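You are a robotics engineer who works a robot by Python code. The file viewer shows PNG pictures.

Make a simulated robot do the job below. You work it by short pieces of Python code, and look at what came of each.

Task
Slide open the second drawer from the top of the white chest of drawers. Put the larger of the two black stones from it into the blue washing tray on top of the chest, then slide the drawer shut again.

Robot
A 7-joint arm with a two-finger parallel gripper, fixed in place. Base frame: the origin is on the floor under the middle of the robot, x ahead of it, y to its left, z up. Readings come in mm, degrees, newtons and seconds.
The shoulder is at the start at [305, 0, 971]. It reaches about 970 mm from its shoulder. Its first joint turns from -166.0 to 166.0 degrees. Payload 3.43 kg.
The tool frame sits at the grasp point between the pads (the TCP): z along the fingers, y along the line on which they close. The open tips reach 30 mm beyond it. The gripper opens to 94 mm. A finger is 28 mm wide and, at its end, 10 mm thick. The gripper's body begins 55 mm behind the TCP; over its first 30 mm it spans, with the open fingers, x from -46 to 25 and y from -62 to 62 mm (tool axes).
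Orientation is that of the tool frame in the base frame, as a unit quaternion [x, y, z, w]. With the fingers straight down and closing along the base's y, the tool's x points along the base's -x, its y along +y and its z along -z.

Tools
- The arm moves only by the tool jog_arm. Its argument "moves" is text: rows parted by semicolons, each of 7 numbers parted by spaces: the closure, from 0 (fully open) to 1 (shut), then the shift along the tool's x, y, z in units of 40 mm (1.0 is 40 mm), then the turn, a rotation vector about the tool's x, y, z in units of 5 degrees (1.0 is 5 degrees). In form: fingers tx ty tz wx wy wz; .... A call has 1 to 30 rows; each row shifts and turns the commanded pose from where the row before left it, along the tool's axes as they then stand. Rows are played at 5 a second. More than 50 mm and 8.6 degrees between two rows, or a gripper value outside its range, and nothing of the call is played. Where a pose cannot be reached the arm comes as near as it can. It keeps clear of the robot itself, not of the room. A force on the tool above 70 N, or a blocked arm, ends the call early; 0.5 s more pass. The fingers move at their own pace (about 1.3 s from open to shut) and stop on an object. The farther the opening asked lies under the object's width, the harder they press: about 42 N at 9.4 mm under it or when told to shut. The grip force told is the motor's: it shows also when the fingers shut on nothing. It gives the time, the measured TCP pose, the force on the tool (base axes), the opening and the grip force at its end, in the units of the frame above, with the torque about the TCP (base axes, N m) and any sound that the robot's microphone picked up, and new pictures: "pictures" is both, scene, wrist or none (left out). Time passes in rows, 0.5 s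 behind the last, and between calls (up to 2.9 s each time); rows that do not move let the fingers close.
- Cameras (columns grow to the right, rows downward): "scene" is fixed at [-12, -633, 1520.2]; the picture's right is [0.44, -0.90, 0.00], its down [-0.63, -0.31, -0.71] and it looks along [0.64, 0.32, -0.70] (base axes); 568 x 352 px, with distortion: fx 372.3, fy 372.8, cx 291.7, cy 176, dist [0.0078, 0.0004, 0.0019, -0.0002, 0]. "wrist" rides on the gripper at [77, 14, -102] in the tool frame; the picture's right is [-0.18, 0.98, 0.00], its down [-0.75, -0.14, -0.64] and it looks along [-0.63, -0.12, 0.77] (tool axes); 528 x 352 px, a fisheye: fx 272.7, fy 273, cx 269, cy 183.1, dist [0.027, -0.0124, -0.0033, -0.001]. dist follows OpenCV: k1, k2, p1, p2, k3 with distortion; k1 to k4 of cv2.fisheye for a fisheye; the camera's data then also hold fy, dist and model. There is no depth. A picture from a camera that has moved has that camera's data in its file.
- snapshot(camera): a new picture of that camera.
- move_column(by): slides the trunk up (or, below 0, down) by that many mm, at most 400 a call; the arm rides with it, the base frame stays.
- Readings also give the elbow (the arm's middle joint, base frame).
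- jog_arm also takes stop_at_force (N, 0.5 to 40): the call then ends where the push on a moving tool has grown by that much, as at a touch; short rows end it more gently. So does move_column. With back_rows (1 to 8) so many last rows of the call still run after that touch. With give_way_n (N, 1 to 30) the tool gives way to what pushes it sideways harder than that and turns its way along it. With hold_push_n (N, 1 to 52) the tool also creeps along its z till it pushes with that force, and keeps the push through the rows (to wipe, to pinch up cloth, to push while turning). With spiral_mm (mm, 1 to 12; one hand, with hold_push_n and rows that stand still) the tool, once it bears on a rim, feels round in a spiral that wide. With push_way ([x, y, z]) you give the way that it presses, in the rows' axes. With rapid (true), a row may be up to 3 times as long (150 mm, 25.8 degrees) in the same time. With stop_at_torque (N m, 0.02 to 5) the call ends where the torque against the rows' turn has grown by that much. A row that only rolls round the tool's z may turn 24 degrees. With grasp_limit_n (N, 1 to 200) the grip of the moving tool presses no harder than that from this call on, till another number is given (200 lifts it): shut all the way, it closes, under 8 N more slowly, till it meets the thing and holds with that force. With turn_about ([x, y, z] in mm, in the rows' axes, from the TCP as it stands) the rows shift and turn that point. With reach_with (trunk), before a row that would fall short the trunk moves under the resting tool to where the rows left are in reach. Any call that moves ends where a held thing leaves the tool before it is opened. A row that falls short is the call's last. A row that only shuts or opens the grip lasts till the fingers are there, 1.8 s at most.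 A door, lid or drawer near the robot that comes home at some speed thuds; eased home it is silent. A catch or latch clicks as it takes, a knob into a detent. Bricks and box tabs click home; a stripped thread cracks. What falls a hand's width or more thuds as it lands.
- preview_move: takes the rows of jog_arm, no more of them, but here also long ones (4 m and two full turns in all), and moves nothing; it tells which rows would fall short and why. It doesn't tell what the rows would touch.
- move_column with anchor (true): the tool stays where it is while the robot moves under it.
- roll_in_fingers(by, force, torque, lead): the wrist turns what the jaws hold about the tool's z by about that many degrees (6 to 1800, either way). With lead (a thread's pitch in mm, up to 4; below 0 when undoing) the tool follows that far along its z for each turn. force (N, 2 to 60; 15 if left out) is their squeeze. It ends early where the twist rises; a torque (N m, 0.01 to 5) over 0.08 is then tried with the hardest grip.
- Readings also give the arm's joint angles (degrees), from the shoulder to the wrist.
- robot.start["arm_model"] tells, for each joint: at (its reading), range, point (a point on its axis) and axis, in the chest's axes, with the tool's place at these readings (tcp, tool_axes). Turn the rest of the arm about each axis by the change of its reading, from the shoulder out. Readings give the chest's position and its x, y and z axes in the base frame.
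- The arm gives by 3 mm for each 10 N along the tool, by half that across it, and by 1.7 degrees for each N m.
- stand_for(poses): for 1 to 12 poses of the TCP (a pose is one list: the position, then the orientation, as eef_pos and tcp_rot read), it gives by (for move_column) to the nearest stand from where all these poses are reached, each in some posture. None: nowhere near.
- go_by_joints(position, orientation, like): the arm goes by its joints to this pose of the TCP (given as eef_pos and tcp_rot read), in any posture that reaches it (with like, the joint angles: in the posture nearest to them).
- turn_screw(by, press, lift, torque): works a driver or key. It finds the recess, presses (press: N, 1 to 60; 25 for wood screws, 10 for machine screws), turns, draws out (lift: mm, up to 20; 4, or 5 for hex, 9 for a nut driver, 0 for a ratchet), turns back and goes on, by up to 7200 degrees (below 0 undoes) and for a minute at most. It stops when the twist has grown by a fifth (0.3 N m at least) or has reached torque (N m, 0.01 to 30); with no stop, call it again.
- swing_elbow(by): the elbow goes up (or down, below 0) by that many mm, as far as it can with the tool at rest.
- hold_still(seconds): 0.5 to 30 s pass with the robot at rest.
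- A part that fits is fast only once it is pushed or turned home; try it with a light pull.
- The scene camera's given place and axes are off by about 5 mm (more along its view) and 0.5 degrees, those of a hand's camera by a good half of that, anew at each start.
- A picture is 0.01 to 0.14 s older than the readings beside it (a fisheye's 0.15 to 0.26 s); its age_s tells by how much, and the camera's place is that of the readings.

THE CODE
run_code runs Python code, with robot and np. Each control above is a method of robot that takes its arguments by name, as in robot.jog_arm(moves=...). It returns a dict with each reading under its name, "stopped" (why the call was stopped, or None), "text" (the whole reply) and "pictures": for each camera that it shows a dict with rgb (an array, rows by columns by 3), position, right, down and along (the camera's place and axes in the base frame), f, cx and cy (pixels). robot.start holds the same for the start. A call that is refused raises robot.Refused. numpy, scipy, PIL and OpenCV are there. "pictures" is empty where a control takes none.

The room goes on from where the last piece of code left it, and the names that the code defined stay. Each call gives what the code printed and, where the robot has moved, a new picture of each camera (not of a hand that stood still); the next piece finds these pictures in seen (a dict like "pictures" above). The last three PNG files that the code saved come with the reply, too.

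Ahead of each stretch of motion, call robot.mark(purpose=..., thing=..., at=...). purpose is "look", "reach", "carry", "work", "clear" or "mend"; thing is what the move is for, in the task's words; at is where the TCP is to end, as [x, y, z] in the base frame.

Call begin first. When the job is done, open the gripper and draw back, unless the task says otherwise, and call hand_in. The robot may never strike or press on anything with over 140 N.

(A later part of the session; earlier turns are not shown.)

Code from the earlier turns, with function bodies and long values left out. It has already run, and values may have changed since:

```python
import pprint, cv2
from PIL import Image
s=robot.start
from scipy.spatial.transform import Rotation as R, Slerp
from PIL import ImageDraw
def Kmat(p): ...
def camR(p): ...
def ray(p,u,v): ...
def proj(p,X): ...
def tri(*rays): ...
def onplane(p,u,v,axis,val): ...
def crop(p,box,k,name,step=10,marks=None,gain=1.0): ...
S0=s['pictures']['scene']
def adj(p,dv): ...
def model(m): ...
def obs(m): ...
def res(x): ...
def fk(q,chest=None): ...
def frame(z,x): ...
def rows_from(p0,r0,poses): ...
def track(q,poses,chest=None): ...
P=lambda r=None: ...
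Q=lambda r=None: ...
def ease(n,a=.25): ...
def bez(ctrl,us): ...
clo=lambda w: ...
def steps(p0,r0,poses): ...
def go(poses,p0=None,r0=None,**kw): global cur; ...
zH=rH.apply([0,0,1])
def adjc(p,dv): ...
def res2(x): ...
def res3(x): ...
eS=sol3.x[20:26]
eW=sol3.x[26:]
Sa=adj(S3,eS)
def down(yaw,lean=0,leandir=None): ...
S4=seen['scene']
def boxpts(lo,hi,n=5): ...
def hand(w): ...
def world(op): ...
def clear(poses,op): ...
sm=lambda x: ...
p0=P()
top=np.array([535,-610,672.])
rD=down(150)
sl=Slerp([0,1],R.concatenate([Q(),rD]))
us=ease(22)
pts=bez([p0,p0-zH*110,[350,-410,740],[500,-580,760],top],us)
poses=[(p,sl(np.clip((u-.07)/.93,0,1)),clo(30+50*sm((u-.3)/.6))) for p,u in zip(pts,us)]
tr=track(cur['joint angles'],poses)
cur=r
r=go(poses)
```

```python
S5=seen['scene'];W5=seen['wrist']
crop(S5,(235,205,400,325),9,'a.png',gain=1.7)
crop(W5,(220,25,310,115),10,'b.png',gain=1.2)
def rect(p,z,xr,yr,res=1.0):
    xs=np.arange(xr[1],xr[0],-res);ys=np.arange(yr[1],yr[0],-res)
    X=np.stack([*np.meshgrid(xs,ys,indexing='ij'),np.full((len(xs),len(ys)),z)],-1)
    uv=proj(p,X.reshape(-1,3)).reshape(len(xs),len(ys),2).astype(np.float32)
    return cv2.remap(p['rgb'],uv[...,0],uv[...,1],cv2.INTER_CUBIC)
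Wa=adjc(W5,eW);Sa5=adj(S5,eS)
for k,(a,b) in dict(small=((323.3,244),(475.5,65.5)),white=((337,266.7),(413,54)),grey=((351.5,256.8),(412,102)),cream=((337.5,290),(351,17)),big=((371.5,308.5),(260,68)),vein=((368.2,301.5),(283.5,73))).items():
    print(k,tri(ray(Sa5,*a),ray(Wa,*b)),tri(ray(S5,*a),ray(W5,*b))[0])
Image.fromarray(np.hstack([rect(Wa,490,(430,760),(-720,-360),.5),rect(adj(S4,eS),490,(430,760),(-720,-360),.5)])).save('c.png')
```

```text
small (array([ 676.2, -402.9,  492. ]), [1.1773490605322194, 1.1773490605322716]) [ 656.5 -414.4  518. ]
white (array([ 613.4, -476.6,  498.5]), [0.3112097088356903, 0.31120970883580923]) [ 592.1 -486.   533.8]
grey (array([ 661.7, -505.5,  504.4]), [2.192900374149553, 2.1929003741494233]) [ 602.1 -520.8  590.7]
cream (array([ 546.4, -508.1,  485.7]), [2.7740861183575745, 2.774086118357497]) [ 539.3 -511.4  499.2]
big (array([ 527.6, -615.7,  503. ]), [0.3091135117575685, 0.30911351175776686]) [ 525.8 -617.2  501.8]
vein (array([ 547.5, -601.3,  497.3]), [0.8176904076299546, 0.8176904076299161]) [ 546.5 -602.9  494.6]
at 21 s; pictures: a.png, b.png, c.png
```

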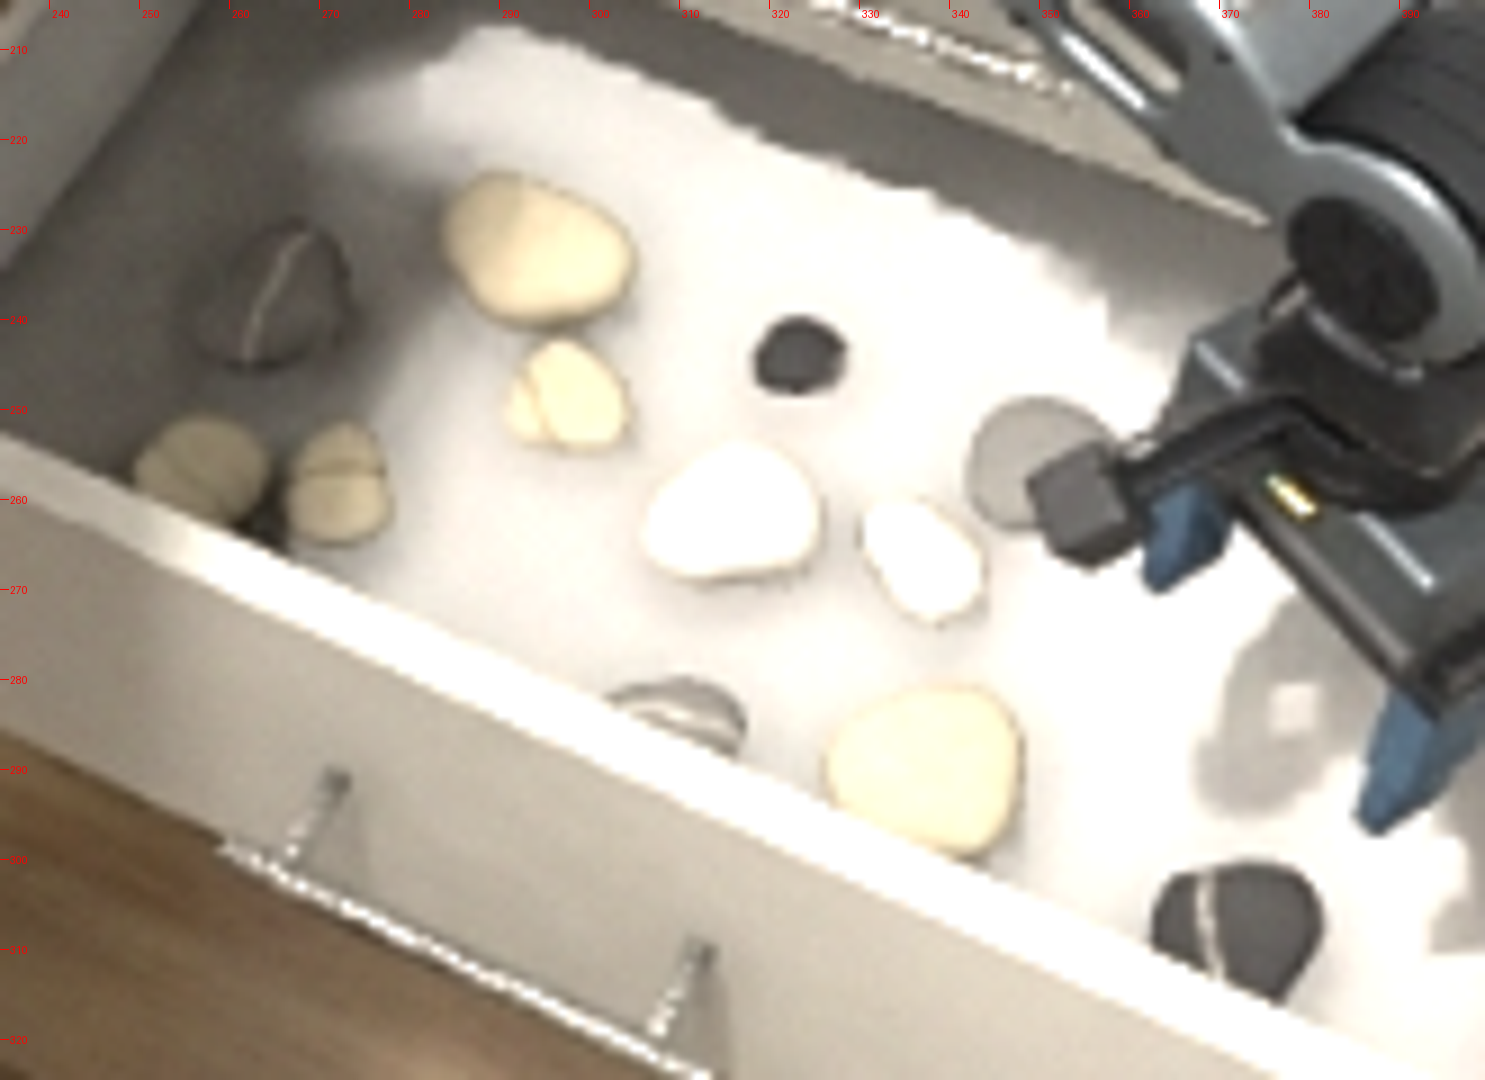

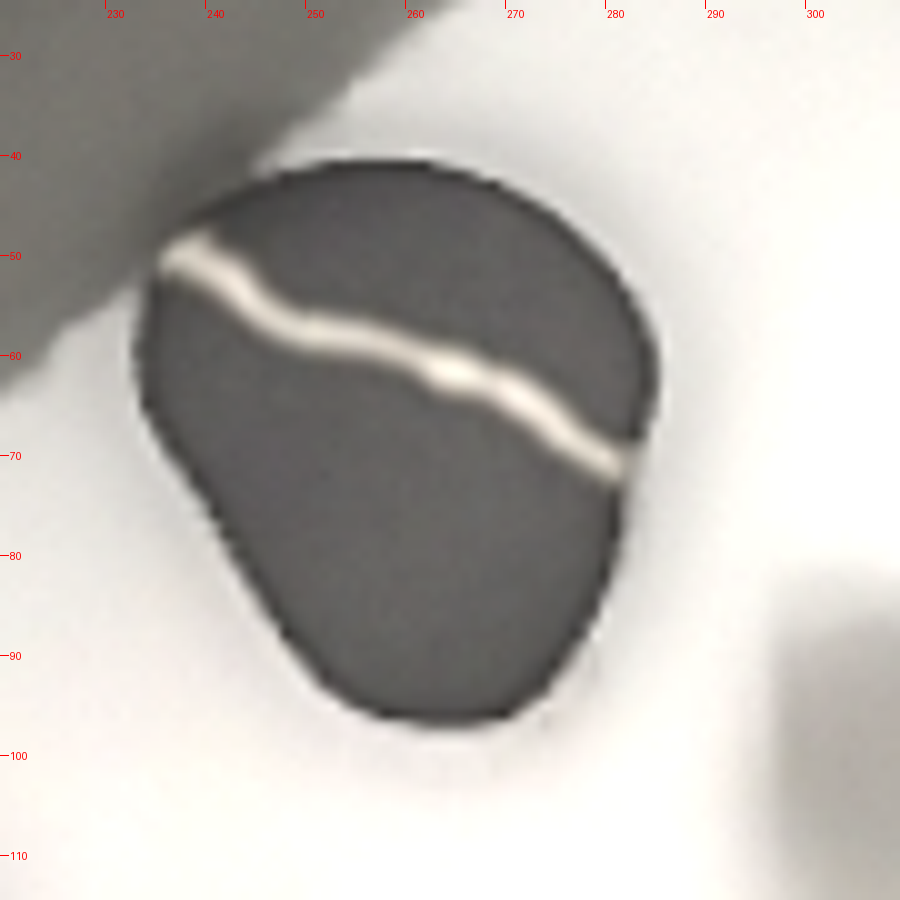

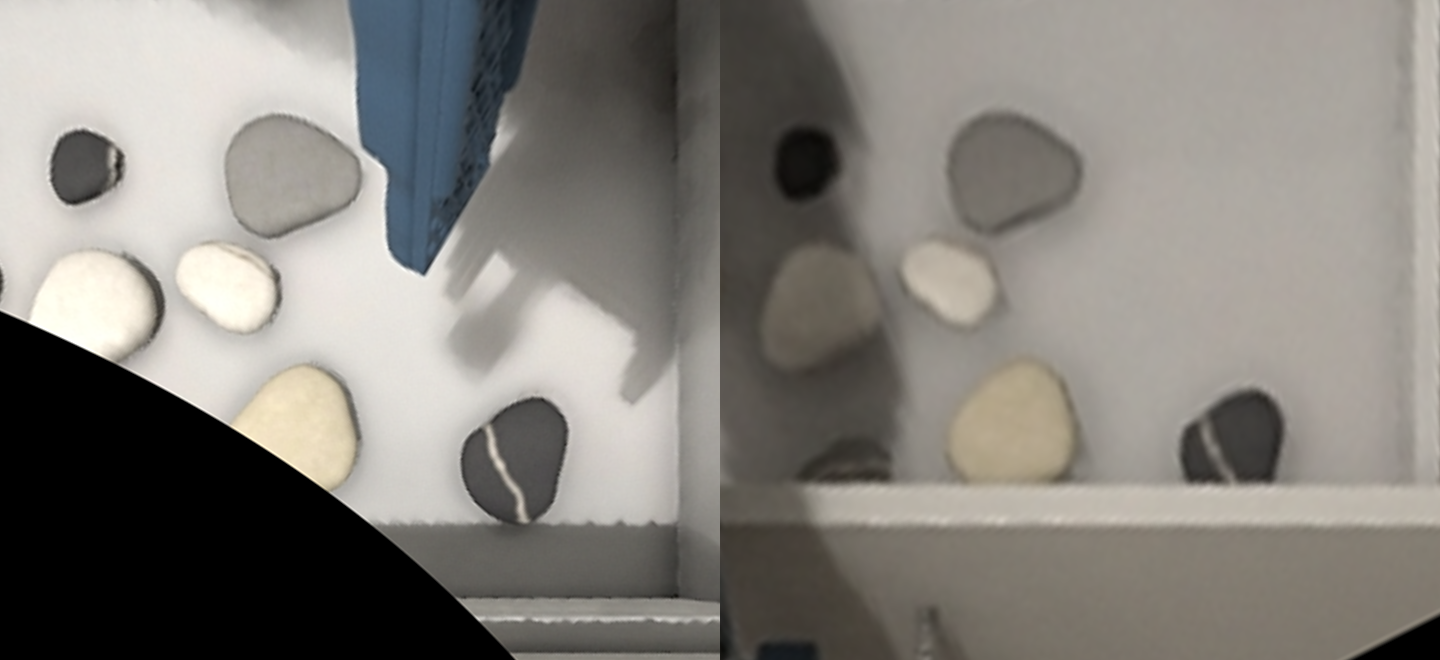

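```python
snaps=[robot.snapshot(camera='scene')['pictures']['scene'] for i in range(4)]
Sm=dict(snaps[0]);Sm['rgb']=np.mean([x['rgb'].astype(float) for x in snaps],0)
crop(Sm,(240,222,290,278),18,'a.png',gain=2.6)
def px(p,u,v,k=1): return p['rgb'][v-k:v+k+1,u-k:u+k+1].reshape(-1,3).mean(0)
print('black in shadow',px(S4,323,244),'floor shadow',px(S4,315,238),'grey in shadow',px(S4,311,282,0))
print('left veined',px(Sm,268,238),'floor',px(Sm,255,230),'patch',px(Sm,263,264,0),px(Sm,264,264,0))
print('lit: big',px(Sm,375,307),'small',px(Sm,323,244),'grey',px(Sm,346,254),'floor',px(Sm,358,290))
print(Sm['rgb'][257:270,256:272,1].round())
crop(W5,(90,0,400,250),5,'b.png',step=20,gain=1.2)
```

```text
black in shadow [20.1 19.1 16.9] floor shadow [65.  61.7 56.6] grey in shadow [54. 50. 45.]
left veined [52.9 49.7 44.5] floor [50.6 47.5 43.1] patch [31.8 28.8 23.2] [25.8 23.8 19. ]
lit: big [61.7 59.7 57.8] small [54.8 52.9 51.2] grey [115.1 110.1 103.8] floor [166.3 161.2 154.7]
[[ 71.  75.  75.  74.  71.  70.  69.  66.  55.  36.  40.  57.  74.  74.
   79.  82.]
 [ 67.  69.  72.  71.  70.  67.  64.  62.  44.  30.  36.  56.  77.  88.
   95.  96.]
 [ 71.  68.  66.  67.  68.  64.  60.  56.  31.  26.  40.  68.  85.  91.
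   94.  96.]
 [ 72.  70.  68.  61.  65.  61.  54.  44.  25.  25.  44.  71.  86.  91.
   93.  95.]
 [ 70.  70.  68.  58.  57.  56.  44.  27.  24.  26.  40.  70.  86.  92.
   94.  96.]
 [ 91.  74.  64.  57.  46.  38.  28.  27.  29.  28.  33.  67.  86.  91.
   96.  98.]
 [141. 124. 100.  76.  48.  22.  19.  31.  30.  30.  34.  58.  82.  92.
   97. 102.]
 [149. 152. 153. 140. 112.  65.  38.  29.  24.  30.  41.  58.  74.  79.
   88.  94.]
 [148. 152. 157. 162. 163. 153. 129.  80.  46.  30.  41.  70.  78.  77.
   73.  70.]
 [148. 153. 156. 160. 163. 168. 172. 170. 141.  82.  57.  67.  85.  87.
   88.  91.]
 [150. 154. 157. 160. 162. 165. 168. 171. 174. 167. 136.  96.  93.  84.
   86.  91.]
 [143. 155. 159. 161. 163. 164. 165. 168. 169. 172. 172. 166. 146. 124.
  105.  92.]
 [110. 128. 156. 164. 166. 164. 166. 165. 166. 167. 168. 170. 170. 167.
  156. 135.]]
at 21 s; pictures: a.png, b.png
```

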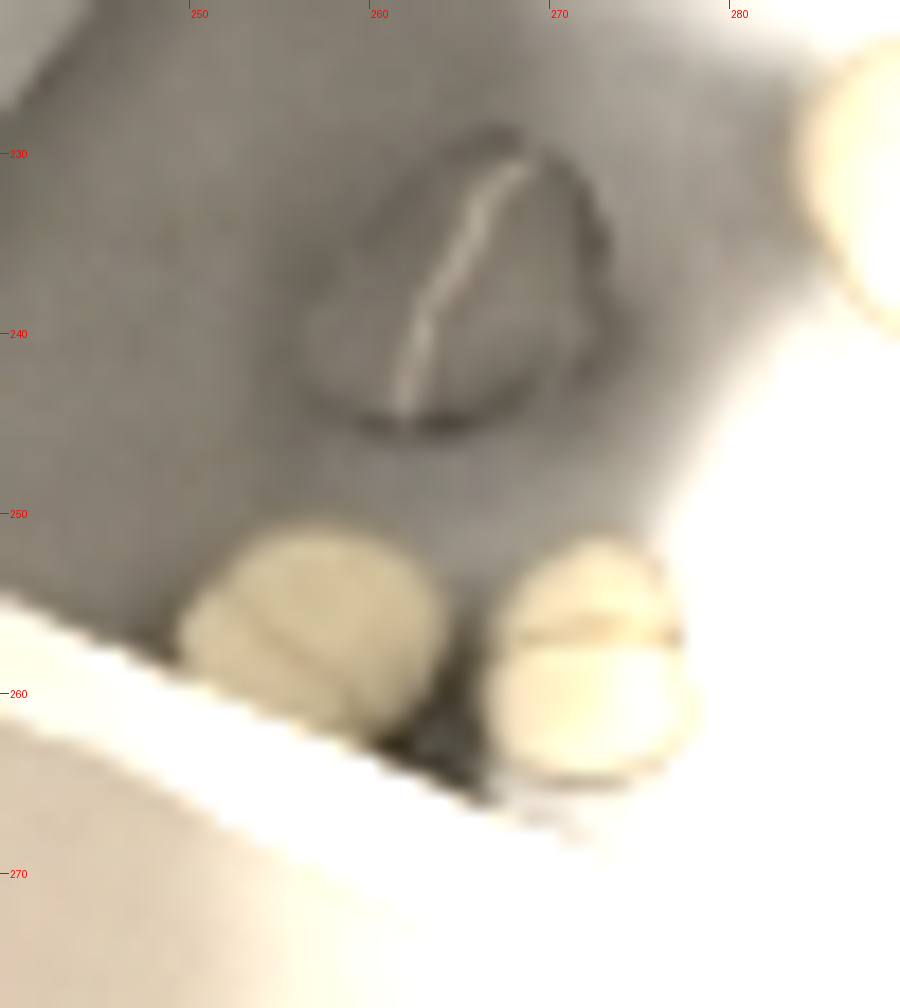

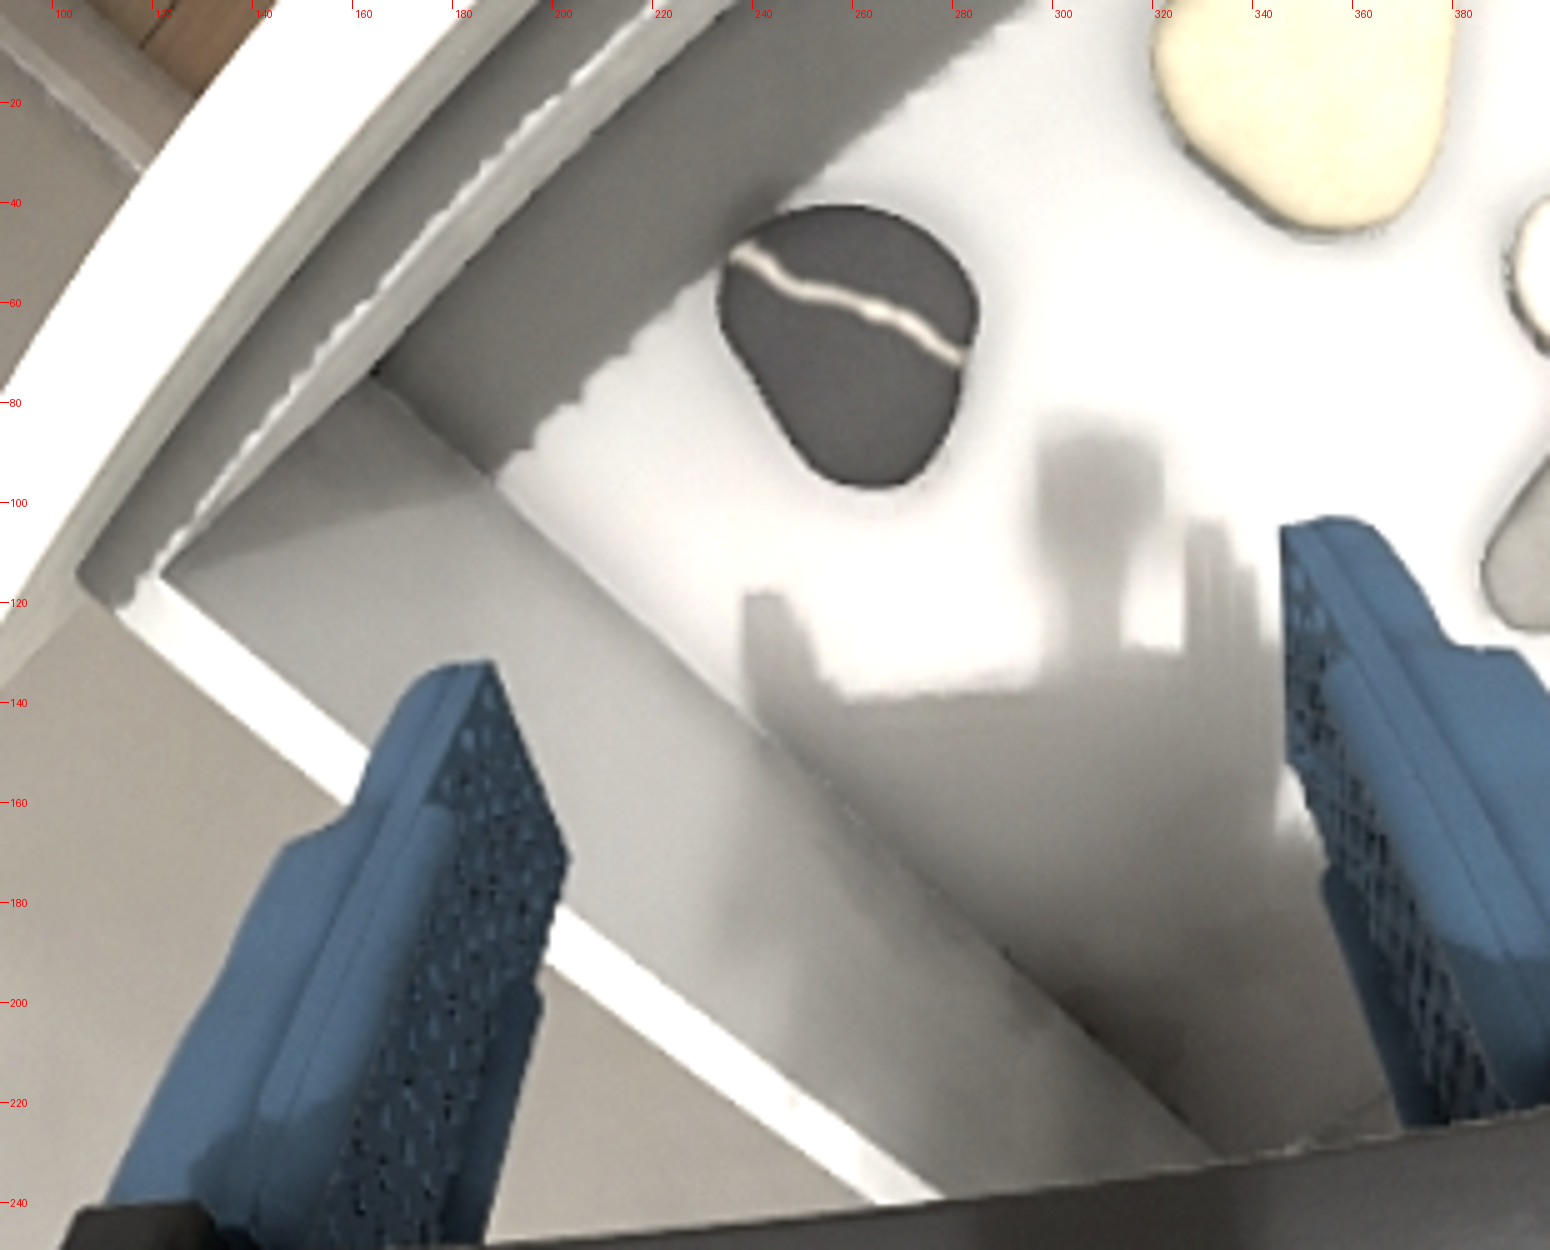

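```python
for nmx,Wc in (('adj',Wa),('raw',W5)):
    print(nmx,Wc['position'])
    for n,uv in dict(topcorner=(121.5,114),botcorner=(164,74),fl1=(188,95),fl2=(242,146),fl3=(291,190),fl4=(325,221),rim=(201,180.5),rim2=(278,239)).items():
        print('  ',n,onplane(Wc,*uv,1,-700))
    print('  front corner',onplane(Wc,56,146,1,-742),onplane(Wc,70,156.5,1,-742),'edge',onplane(Wc,186,0,2,624),onplane(Wc,144,0,2,624))
print('left floor line',onplane(Sa,226,246.5,1,-115),onplane(Sa,250.5,215.5,1,-115),'rim',onplane(Sa,209.5,240,1,-115),onplane(Sa,240.5,201.5,1,-115))
print('right rim',onplane(Sa,401.5,327,2,580),onplane(Sa,423.5,251,2,580))
# stone outline
g=cv2.resize(W5['rgb'][25:115,220:310,1],None,fx=4,fy=4,interpolation=cv2.INTER_CUBIC)
mask=(g<84).astype(np.uint8);n,lab,st,ce=cv2.connectedComponentsWithStats(mask)
keep=np.isin(lab,[i for i in range(1,n) if st[i,4]>3000]);
out=np.array([(257,40.3),(265,41.5),(272,44.2),(278,48.5),(283,55),(285.3,61),(284.5,67),(282,74),(281.3,81),(278.5,88),(274,94),(269,96.8),(263,97.5),(256,96),(251,92.5),(246,85.5),(241.5,78),(237,71),(233.6,65.5),(232.7,60),(233.8,53),(237,47.5),(243,43.3),(250,41)])
O=np.array([onplane(Wa,u,v,2,492) for u,v in out])[:,:2]
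mm=cv2.moments(O.astype(np.float32));c=np.array([mm['m10'],mm['m01']])/mm['m00'];print('centroid',c)
from scipy.interpolate import splprep,splev
tck,_=splprep(np.vstack([O,O[:1]]).T,s=0.5,per=True);Od=np.array(splev(np.linspace(0,1,400),tck)).T
for yaw in range(90,200,10):
    a=np.radians(yaw);ex=np.array([np.cos(a),np.sin(a)]);ey=np.array([np.sin(a),-np.cos(a)])
    u=(Od-c)@ex;v=(Od-c)@ey
    print(yaw,'w',round(np.ptp(v),1),'contacts u',u[v.argmax()].round(1),u[v.argmin()].round(1),'mid',((v.max()+v.min())/2).round(1),'len',np.ptp(u).round(1))
```

```text
adj [ 478.6 -559.9  772.2]
   topcorner [ 461.5 -700.   590.5]
   botcorner [ 461.7 -700.   486.5]
   fl1 [ 498.5 -700.   484.7]
   fl2 [ 588.2 -700.   487.1]
   fl3 [ 685.8 -700.   483.5]
   fl4 [ 774.9 -700.   480.6]
   rim [ 549.3 -700.   591.4]
   rim2 [ 653.9 -700.   590.5]
  front corner [ 433.4 -742.   623.3] [ 448.2 -742.   622.2] edge [ 450.7 -592.8  624. ] [ 432.5 -608.2  624. ]
raw [ 475.  -558.1  774.9]
   topcorner [ 457.4 -700.   591.1]
   botcorner [ 457.6 -700.   486.1]
   fl1 [ 494.7 -700.   484.3]
   fl2 [ 585.4 -700.   486.7]
   fl3 [ 684.1 -700.   483. ]
   fl4 [ 774.  -700.   480.1]
   rim [ 546.3 -700.   592.1]
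   rim2 [ 652.1 -700.   591.1]
  front corner [ 429.2 -742.   624.8] [ 444.1 -742.   623.8] edge [ 446.4 -591.7  624. ] [ 427.8 -607.4  624. ]
left floor line [ 527.6 -115.   486.9] [ 684.3 -115.   476.9] rim [ 464.7 -115.   602.8] [ 638.9 -115.   599.7]
right rim [ 473.9 -701.   580. ] [ 729.9 -701.3  580. ]
centroid [ 529.3 -617.7]
90 w 63.4 contacts u -8.5 -0.3 mid 0.0 len 53.1
100 w 61.6 contacts u -10.6 2.1 mid -0.7 len 55.7
110 w 59.2 contacts u -11.6 3.9 mid -1.4 len 57.9
120 w 56.3 contacts u -12.1 5.5 mid -2.1 len 59.8
130 w 54.1 contacts u 6.3 7.0 mid -2.0 len 61.5
140 w 53.7 contacts u 4.5 8.7 mid -0.8 len 62.9
150 w 52.7 contacts u 3.1 10.2 mid 0.3 len 64.0
160 w 51.2 contacts u 2.0 11.9 mid 1.5 len 64.6
170 w 50.4 contacts u 1.3 -13.9 mid 2.2 len 64.4
180 w 53.1 contacts u 1.1 -13.7 mid 1.1 len 63.4
190 w 55.7 contacts u 1.3 -12.3 mid 0.0 len 61.6
at 21 s; pictures: none, as the robot has not moved
```

```python
cr=np.array([[-0.18,0.98,0],[-0.75,-0.14,-0.64],[-0.63,-0.12,0.77]])
camc=boxpts([-13,-13,-26],[13,13,0],2)@cr+[77,14,-102]
bodyc=boxpts([-46,-50,-95],[25,50,-55],2)
tips=np.array([[14,40.5,30],[-14,40.5,30],[14,-40.5,30],[-14,-40.5,30],[14,-50.5,30],[14,50.5,30]])
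X=Q().apply(np.vstack([camc,bodyc,tips]))+P()
crop(Sm,(335,195,430,310),9,'a.png',gain=1.8,marks=proj(Sa,X))
tips0=tips+np.sign(tips[:,1:2])*[0,6.5,0]
X=Q(s).apply(np.vstack([camc,bodyc,tips0]))+P(s)
crop(S0,(200,120,320,235),9,'b.png',gain=1.6,marks=proj(Sa,X))
X=Q().apply(tips[:4])+P()
crop(W5,(140,80,400,200),5,'c.png',gain=1.2,marks=np.vstack([proj(W5,X),proj(Wa,X)]));print(proj(W5,X),proj(Wa,X))
```

```text
[[336.2 108.3]
 [338.4 150.7]
 [193.6 132.4]
 [208.4 170.5]] [[335.9 103.5]
 [338.3 147.4]
 [189.4 128.7]
 [204.8 167.9]]
at 21 s; pictures: a.png, b.png, c.png
```

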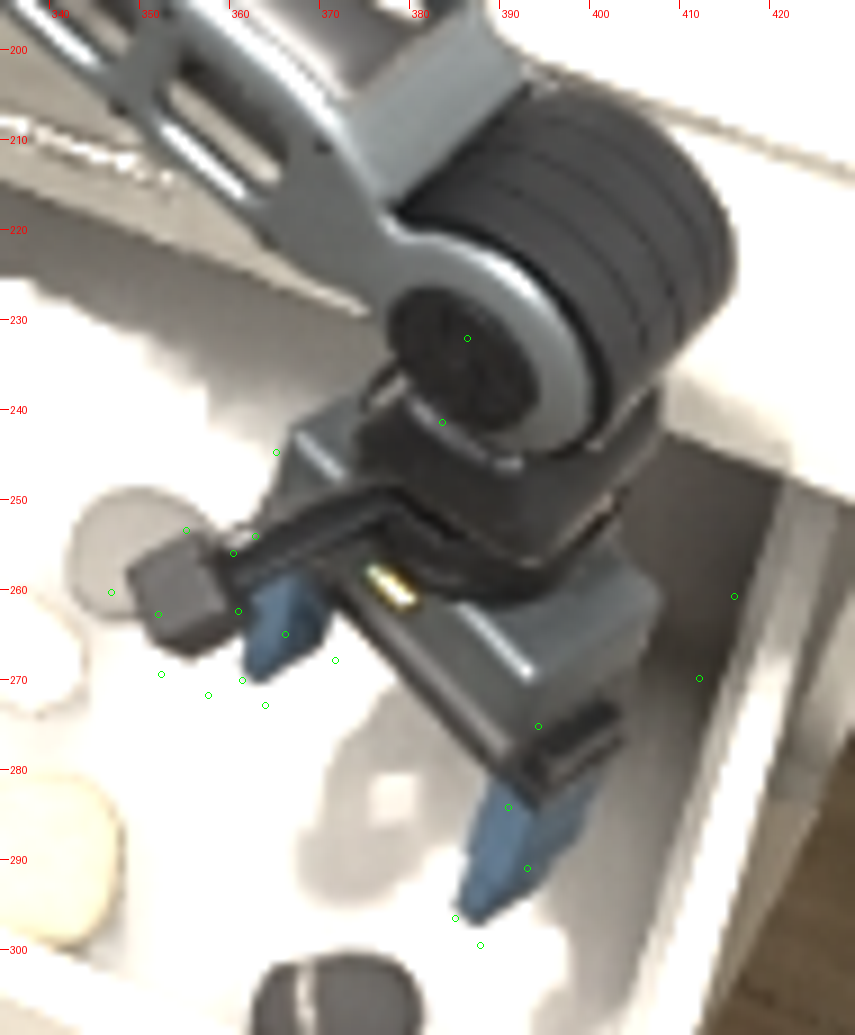

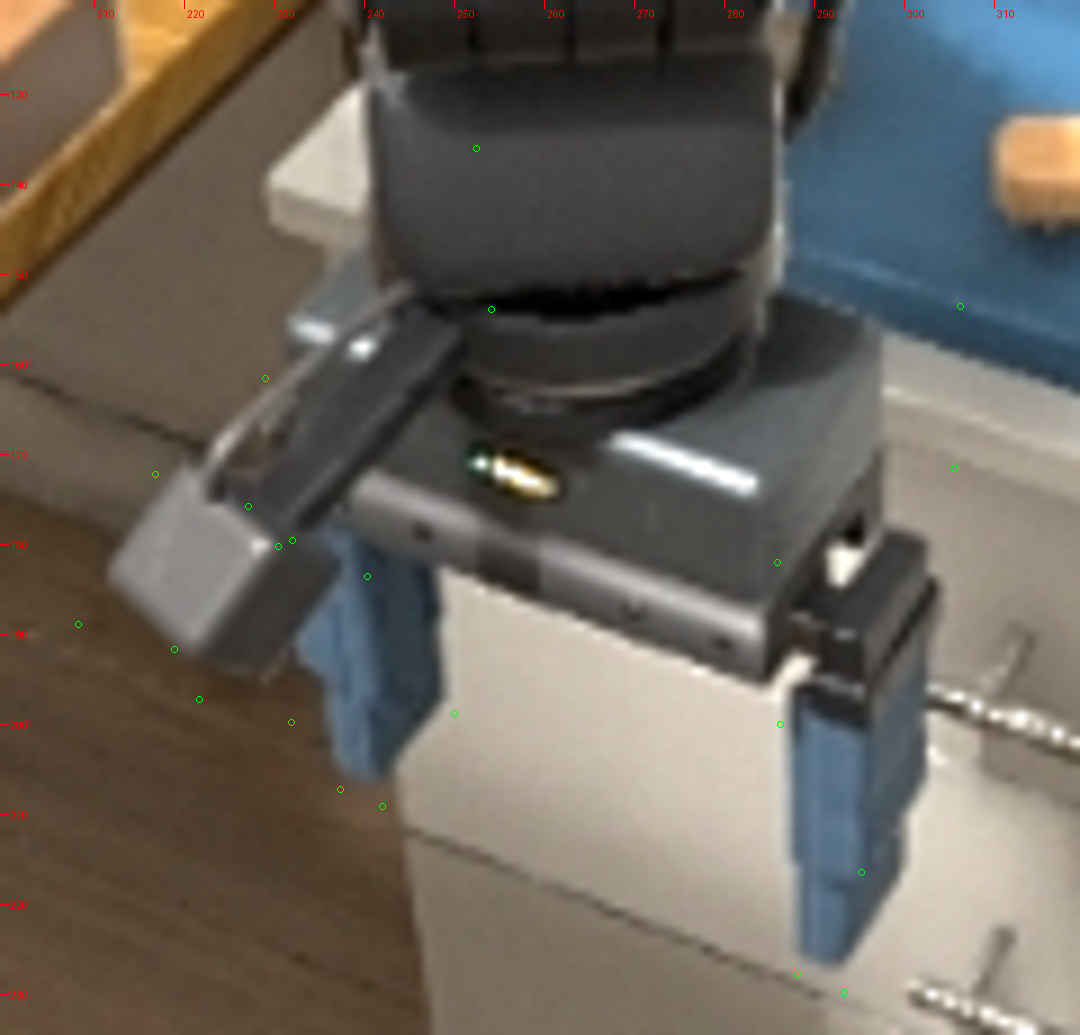

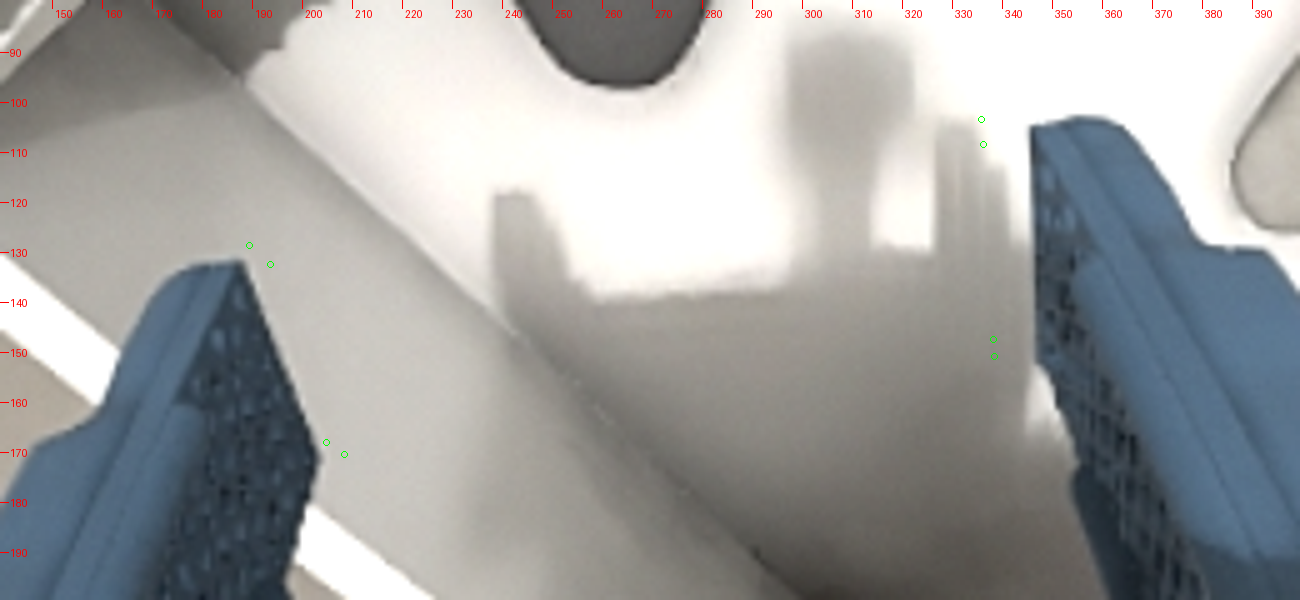

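```python
yaw=138;a=np.radians(yaw);ex=np.array([np.cos(a),np.sin(a),0]);ey=np.array([np.sin(a),-np.cos(a),0])
rS=down(yaw,5,ex[:2]);zS=rS.apply([0,0,1]);print(zS.round(3).tolist())
stone=np.array([526.5,-616,497]);tip=stone+ex*4-ey*1;tip=tip+zS*8;pS=tip-zS*30
def hand(w):
    h=w/2;parts={}
    parts['fing']=np.vstack([boxpts([-14,s_*h,0],[14,s_*(h+12),30]) for s_ in(1,-1)]+[boxpts([-16,s_*h,-70],[16,s_*(h+16),8]) for s_ in(1,-1)])
    parts['body']=boxpts([-46,-50,-100],[25,50,-55],7)
    parts['cam']=boxpts([-13,-13,-26],[13,13,0],4)@cr+[77,14,-102]
    parts['wrist']=boxpts([-50,-50,-265],[50,50,-125],6)
    return parts
def world(op):
    xf=704-op
    return {'front':([xf,-742,455],[xf+19,-73,625]),'box':([xf+19,-714,470],[xf+31,-100,595]),'bar':([xf-43,-492,531],[xf-31,-323,543]),
     'sideR':([xf+19,-714,470],[704,-699,595]),'chest':([699,-758,626],[1160,-57,797]),'h1':([660,-492,695],[704,-323,709])}
print(pS,clear([(pS,rS,clo(74))],274))
mid=pS-zS*48;p0=P();us=ease(9);sl=Slerp([0,1],R.concatenate([Q(),rS]))
poses=[(p0+(mid-p0)*u,sl(u),clo(74)) for u in us]
print(clear(poses,274))
pv=robot.preview_move(moves=rows_from(P(),Q(),poses+[(pS,rS,.2)]));print(pv['text'])
if 'every row' in pv['text']:
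    robot.mark(purpose='reach',thing='the larger black stone',at=pS.tolist())
    r=go(poses);print(mid)
```

```text
[-0.065, 0.058, -0.996]
[ 524.3 -615.3  518.9] {('fing', 'front'): (27.5, 0), ('fing', 'box'): (15.5, 0), ('fing', 'sideR'): (29.5, 0), ('body', 'front'): (26.9, 0), ('body', 'box'): (14.9, 0), ('body', 'sideR'): (11.3, 0), ('cam', 'front'): (14.7, 0), ('cam', 'box'): (25.6, 0), ('wrist', 'front'): (26.2, 0), ('wrist', 'box'): (52.8, 0), ('wrist', 'sideR'): (44.5, 0)}
{('fing', 'front'): (30.6, 8), ('fing', 'box'): (18.6, 8), ('fing', 'sideR'): (29.0, 8), ('body', 'front'): (30.0, 8), ('body', 'sideR'): (24.6, 8), ('body', 'box'): (33.9, 8), ('cam', 'front'): (47.5, 8)}
every row is in reach
clock: 23.1
eef_pos: [527.2, -619.7, 568.3]
tcp_rot: [0.359, 0.933, 0.018, -0.037]
ft_force: [-0.2, 0.2, 0.2]
ft_torque: [0.0, 0.0, -0.02]
width: 74.0
grip_force: 0.1
joint angles: [41.7, 78.8, 103.9, 58.9, 88.6, 75.0, 120.7]
elbow: [574.0, -290.4, 883.2]
joints allow a turn about the tool's z of: [50.0, -290.0]
trunk travel left (down, up): [-87.0, 403.0]
chest position: [305.4, -0.1, 970.6]
chest axes: [[1.0, 0.0, -0.0014], [0.0, 1.0, 0.001], [0.0014, -0.001, 1.0]]
[ 527.4 -618.1  566.7]
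at 23 s; pictures: scene, wrist
```

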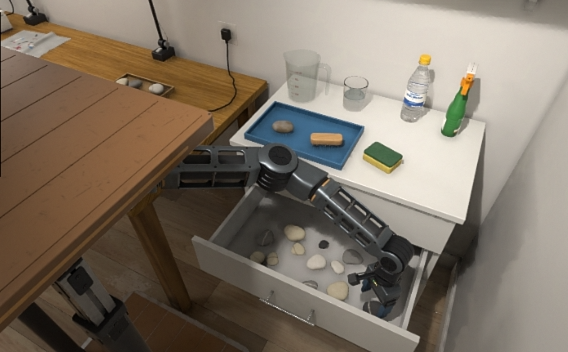

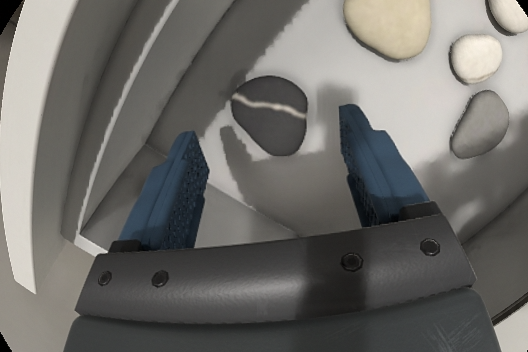

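```python
W6=seen['wrist']
crop(W6,(220,65,320,165),9,'a.png',gain=1.3);crop(W6,(55,110,215,260),6,'b.png',gain=1.5)
```

```text
at 23 s; pictures: a.png, b.png
```

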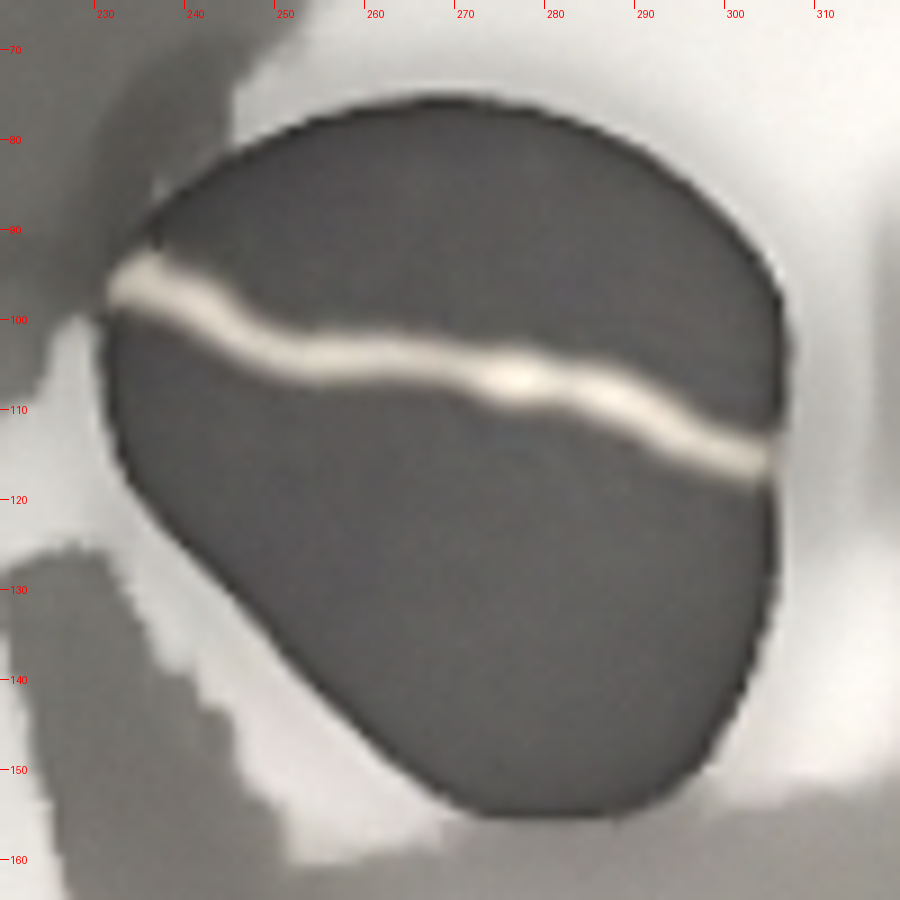

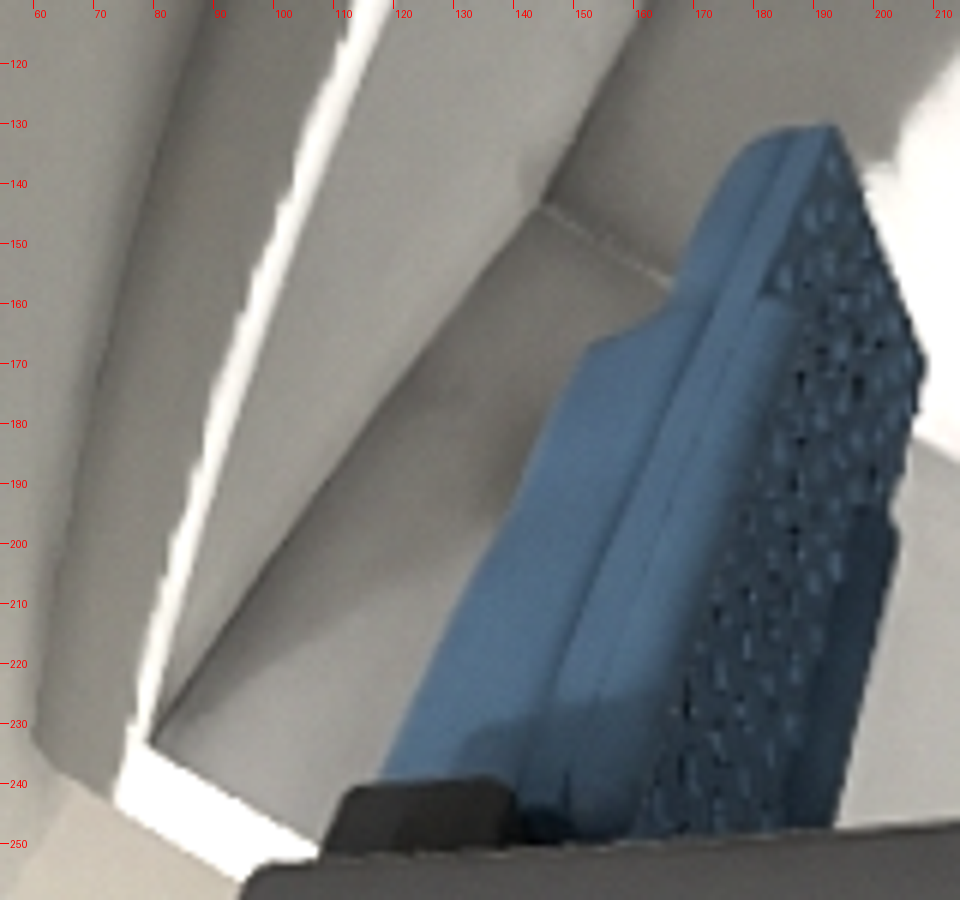

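```python
out6=np.array([(269,75),(280,76.5),(290,80.7),(299,87.5),(305.5,95.5),(307.5,103),(306.8,111),(305.7,118),(306.2,127),(304.5,137),(300.5,146.5),(295,153),(288,155.7),(279,155.7),(271,155),(263,149.5),(254,141.5),(246,132),(238,124),(233,117.5),(230.5,109),(230,101),(232,93.5),(238,87),(247,80.7),(258,76.5)])
def cen(O):
    mm=cv2.moments((O-O.mean(0)).astype(np.float32));return O.mean(0)+np.array([mm['m10'],mm['m01']])/mm['m00'],mm['m00']
for f in (0,.5,1):
    A=adjc(W5,eW*f);B=adjc(W6,eW*f)
    print(f,'bot',tri(ray(A,164,74),ray(B,144.7,143.3)),'top',tri(ray(A,121.5,114),ray(B,79.3,233.5)),'vein',tri(ray(A,264.5,61.8),ray(B,277,106.8)))
    for z in (485,492,499,506):
        print('  ',z,cen(np.array([onplane(A,u,v,2,z) for u,v in out])[:,:2]),cen(np.array([onplane(B,u,v,2,z) for u,v in out6])[:,:2]))
```

```text
0 bot (array([ 457.8, -703.9,  478.7]), [0.751657528921167, 0.7516575289211856]) top (array([ 458.2, -702.6,  588.2]), [1.1236955814527139, 1.1236955814529497]) vein (array([ 521.3, -603.9,  514.4]), [1.425959943045362, 1.4259599430453196])
   485 (array([ 527.1, -618.2]), 2655.339578048443) (array([ 530.7, -618.8]), 2790.6276831017376)
   492 (array([ 525.8, -616.7]), 2528.65474394129) (array([ 529. , -616.7]), 2589.310207419183)
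   499 (array([ 524.6, -615.3]), 2405.066236915184) (array([ 527.4, -614.5]), 2395.5285988856863)
   506 (array([ 523.3, -613.8]), 2284.574090714039) (array([ 525.7, -612.4]), 2209.282968815849)
0.5 bot (array([ 459.8, -704. ,  478.7]), [0.6396003364048786, 0.6396003364048144]) top (array([ 460. , -703.2,  587. ]), [0.9892349711078865, 0.9892349711078251]) vein (array([ 522.9, -604.7,  513.7]), [1.192580682001139, 1.1925806820010778])
   485 (array([ 528.8, -618.7]), 2630.4375709809337) (array([ 531.9, -619.4]), 2746.984177919832)
   492 (array([ 527.5, -617.2]), 2504.35425554723) (array([ 530.3, -617.3]), 2547.263298215841)
   499 (array([ 526.3, -615.8]), 2381.3673830471976) (array([ 528.7, -615.2]), 2355.0794131830294)
   506 (array([ 525. , -614.3]), 2261.4769032400445) (array([ 527. , -613.1]), 2170.4324638758644)
1 bot (array([ 461.8, -704.1,  478.6]), [0.5273303395886405, 0.527330339588608]) top (array([ 461.9, -703.8,  585.8]), [0.8546654664698016, 0.8546654664697821]) vein (array([ 524.6, -605.5,  512.9]), [0.9591063384775217, 0.9591063384773358])
   485 (array([ 530.5, -619.2]), 2605.65607524367) (array([ 533.2, -620.1]), 2703.682802036431)
   492 (array([ 529.3, -617.7]), 2480.1741757619993) (array([ 531.6, -618. ]), 2505.558705798173)
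   499 (array([ 528. , -616.3]), 2357.7888240168168) (array([ 529.9, -615.9]), 2314.972609294782)
   506 (array([ 526.7, -614.9]), 2238.499855473636) (array([ 528.3, -613.8]), 2131.924564540547)
at 23 s; pictures: none, as the robot has not moved
```

```python
stone=np.array([528.5,-615.7,497]);pS=stone+ex*4-ey*1+zS*10.5-zS*30
p0=P();poses=[(p0+(pS-p0)*u,rS,clo(74)) for u in ease(7)]
robot.mark(purpose='reach',thing='the larger black stone',at=pS.tolist())
r=go(poses,stop_at_force=6);print(pS)
if not r['stopped']:
    r=robot.jog_arm(moves='1 0 0 0 0 0 0');cur=r;print(r['text'])
```

```text
clock: 25.6
eef_pos: [526.1, -614.1, 516.8]
tcp_rot: [0.358, 0.933, 0.014, -0.041]
ft_force: [0.0, -0.5, -0.4]
ft_torque: [0.0, 0.0, -0.01]
width: 74.0
grip_force: 0.0
joint angles: [43.2, 74.5, 105.1, 54.3, 89.8, 71.4, 123.2]
elbow: [558.4, -293.0, 854.8]
joints allow a turn about the tool's z of: [40.0, -290.0]
trunk travel left (down, up): [-87.0, 403.0]
chest position: [305.4, -0.1, 970.6]
chest axes: [[1.0, 0.0, -0.0014], [0.0, 1.0, 0.0009], [0.0014, -0.0009, 1.0]]
[ 526.1 -614.9  516.4]
clock: 27.1
eef_pos: [526.5, -614.1, 516.8]
tcp_rot: [0.357, 0.933, 0.015, -0.044]
ft_force: [0.2, -0.3, -0.1]
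mean force: [-0.06, -0.12, -0.01]
ft_torque: [0.0, -0.04, -0.03]
width: 51.3
grip_force: 41.1
joint angles: [43.3, 74.5, 105.0, 53.9, 89.5, 71.6, 123.5]
elbow: [558.9, -292.0, 853.5]
joints allow a turn about the tool's z of: [40.0, -290.0]
trunk travel left (down, up): [-87.0, 403.0]
chest position: [305.4, -0.1, 970.6]
chest axes: [[1.0, 0.0, -0.0014], [0.0, 1.0, 0.0009], [0.0014, -0.0009, 1.0]]
at 27 s; pictures: scene, wrist
```

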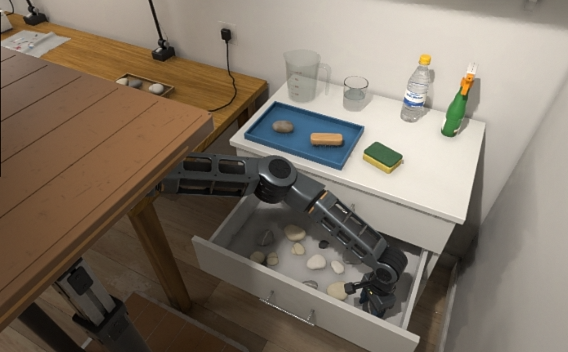

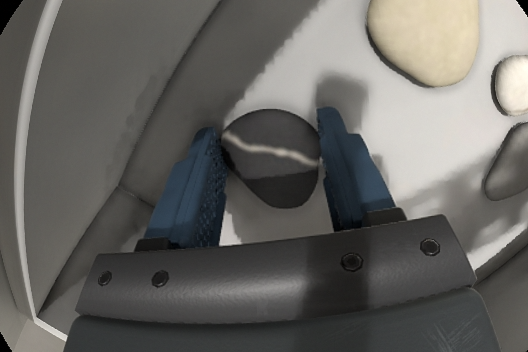

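```python
W7=seen['wrist'];pGrip=P().copy();rGrip=Q()
xr=(690,1130);yr=(-470,-50)
im=Image.fromarray(rect(adj(S4,eS),812,xr,yr,.5));d=ImageDraw.Draw(im)
tp=lambda x,y:((yr[1]-y)*2,(xr[1]-x)*2)
for x in range(700,1130,50): d.text(tp(x+3,-52),str(x),fill='red');d.line([tp(x,-70),tp(x,-80)],fill='red')
for y in range(-450,-50,50): d.text(tp(700,y),str(y),fill='red');d.line([tp(700,y),tp(710,y)],fill='red')
Ol=rGrip.inv().apply(np.array([onplane(adjc(W6,eW*.5),u,v,2,497) for u,v in out6])-pGrip)
def draw(p,r,col):
    d.polygon([tp(*q[:2]) for q in r.apply(Ol)+p],outline=col)
    for s_ in(1,-1): d.polygon([tp(*q[:2]) for q in r.apply([[14,s_*35,25],[-14,s_*35,25],[-14,s_*50,25],[14,s_*50,25]])+p],outline=col)
rT=R.from_euler('z',0,degrees=True)*rS
draw(np.array([858,-258,835]),rT,'yellow')
rT2=R.from_euler('z',40,degrees=True)*rS
draw(np.array([872,-262,835]),rT2,'lime')
im.save('a.png')
```

```text
at 27 s; pictures: a.png
```

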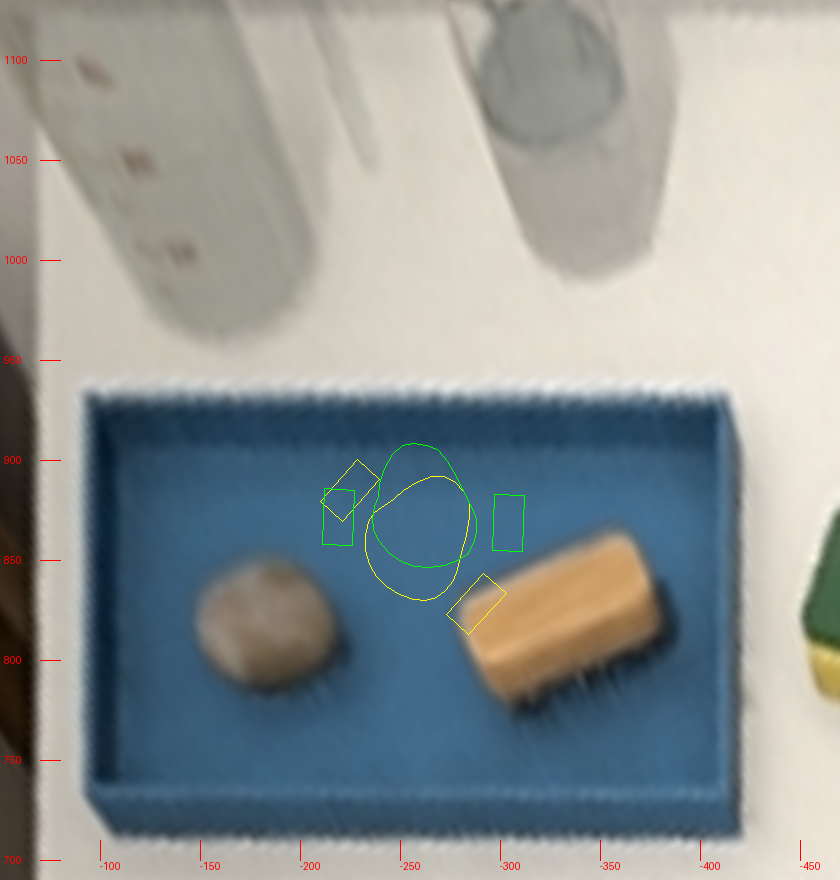

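```python
rT=R.from_euler('z',40,degrees=True)*rS
hov=np.array([866,-257,880.]);p0=P()
ctrl=[p0,p0+[8,0,200],[540,-590,900],[640,-400,1000],[850,-260,985],hov]
us=ease(28,.22);pts=bez(ctrl,us);sl=Slerp([0,1],R.concatenate([Q(),rT]))
poses=[(p,sl(sm((u-.15)/.8)),1) for p,u in zip(pts,us)]
print(pts);print(steps(P(),Q(),poses),clear(poses,274))
pv=robot.preview_move(moves=rows_from(P(),Q(),poses+[(hov-[0,0,55],rT,1)]));print(pv['text'])
tr=track(cur['joint angles'],poses)
for i in (0,6,10,14,18,22,27):print('   ',*tr[i])
```

```text
[[ 526.7 -614.1  521.2]
 [ 527.2 -614.   533.9]
 [ 528.  -613.7  554.3]
 [ 529.3 -612.7  580.9]
 [ 531.  -610.7  612. ]
 [ 533.5 -607.   645.5]
 [ 537.  -601.5  679.2]
 [ 541.7 -594.   712.3]
 [ 547.8 -584.1  744.6]
 [ 555.7 -571.8  775.7]
 [ 565.4 -557.1  805.1]
 [ 577.2 -540.1  832.5]
 [ 591.  -521.1  857.5]
 [ 606.8 -500.4  879.9]
 [ 624.4 -478.3  899.3]
 [ 643.7 -455.2  915.9]
 [ 664.5 -431.5  929.4]
 [ 686.7 -407.6  940. ]
 [ 710.1 -383.6  947.5]
 [ 734.5 -359.8  951.7]
 [ 759.7 -336.6  952.6]
 [ 785.5 -314.2  949.5]
 [ 811.1 -293.6  941.8]
 [ 833.9 -276.5  929.3]
 [ 851.3 -264.8  913. ]
 [ 861.4 -259.   896.3]
 [ 865.2 -257.2  884.3]
 [ 866.  -257.   880. ]]
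(np.float64(34.32701277249065), np.float64(3.171271332420397)) {('fing', 'front'): (54.6, 0), ('fing', 'box'): (42.6, 0), ('fing', 'sideR'): (58.2, 0), ('body', 'front'): (29.7, 0), ('body', 'box'): (17.7, 0), ('body', 'sideR'): (12.5, 0), ('cam', 'front'): (18.2, 0), ('cam', 'box'): (28.9, 0), ('wrist', 'front'): (30.1, 0), ('wrist', 'box'): (55.6, 0), ('wrist', 'sideR'): (46.7, 0), ('fing', 'chest'): (51.9, 27)}
every row is in reach
    [ 43.1  74.8 104.9  54.3  89.3  71.9 123.3] [ 562.  -291.6  854.8] [ 541.4 -626.3  725.3]
    [ 35.5  87.6 100.1  70.5  84.   81.8 116.1] [ 611.4 -264.8  946.4] [ 551.8 -613.6  883.3]
    [ 26.6  97.4  93.9  80.4  77.   88.9 107.9] [ 646.2 -214.  1019.8] [ 581.4 -567.3 1009.3]
    [ 13.4 104.9  87.7  87.3  70.1  93.8 100.8] [ 675.3 -128.4 1075.6] [ 641.7 -485.1 1103.5]
    [ -0.9 108.3  84.   88.4  66.7  97.1 100.4] [ 687.7  -33.3 1100.9] [ 728.  -386.8 1151.6]
    [-10.7 106.8  84.8  82.1  69.1  98.9 108.9] [ 691.2   32.8 1090.3] [ 829.  -294.4 1146. ]
    [-12.8 101.7  88.7  77.4  74.3  96.  116.5] [ 699.2   49.1 1053.1] [ 883.9 -257.6 1084.2]
at 27 s; pictures: scene, wrist
```

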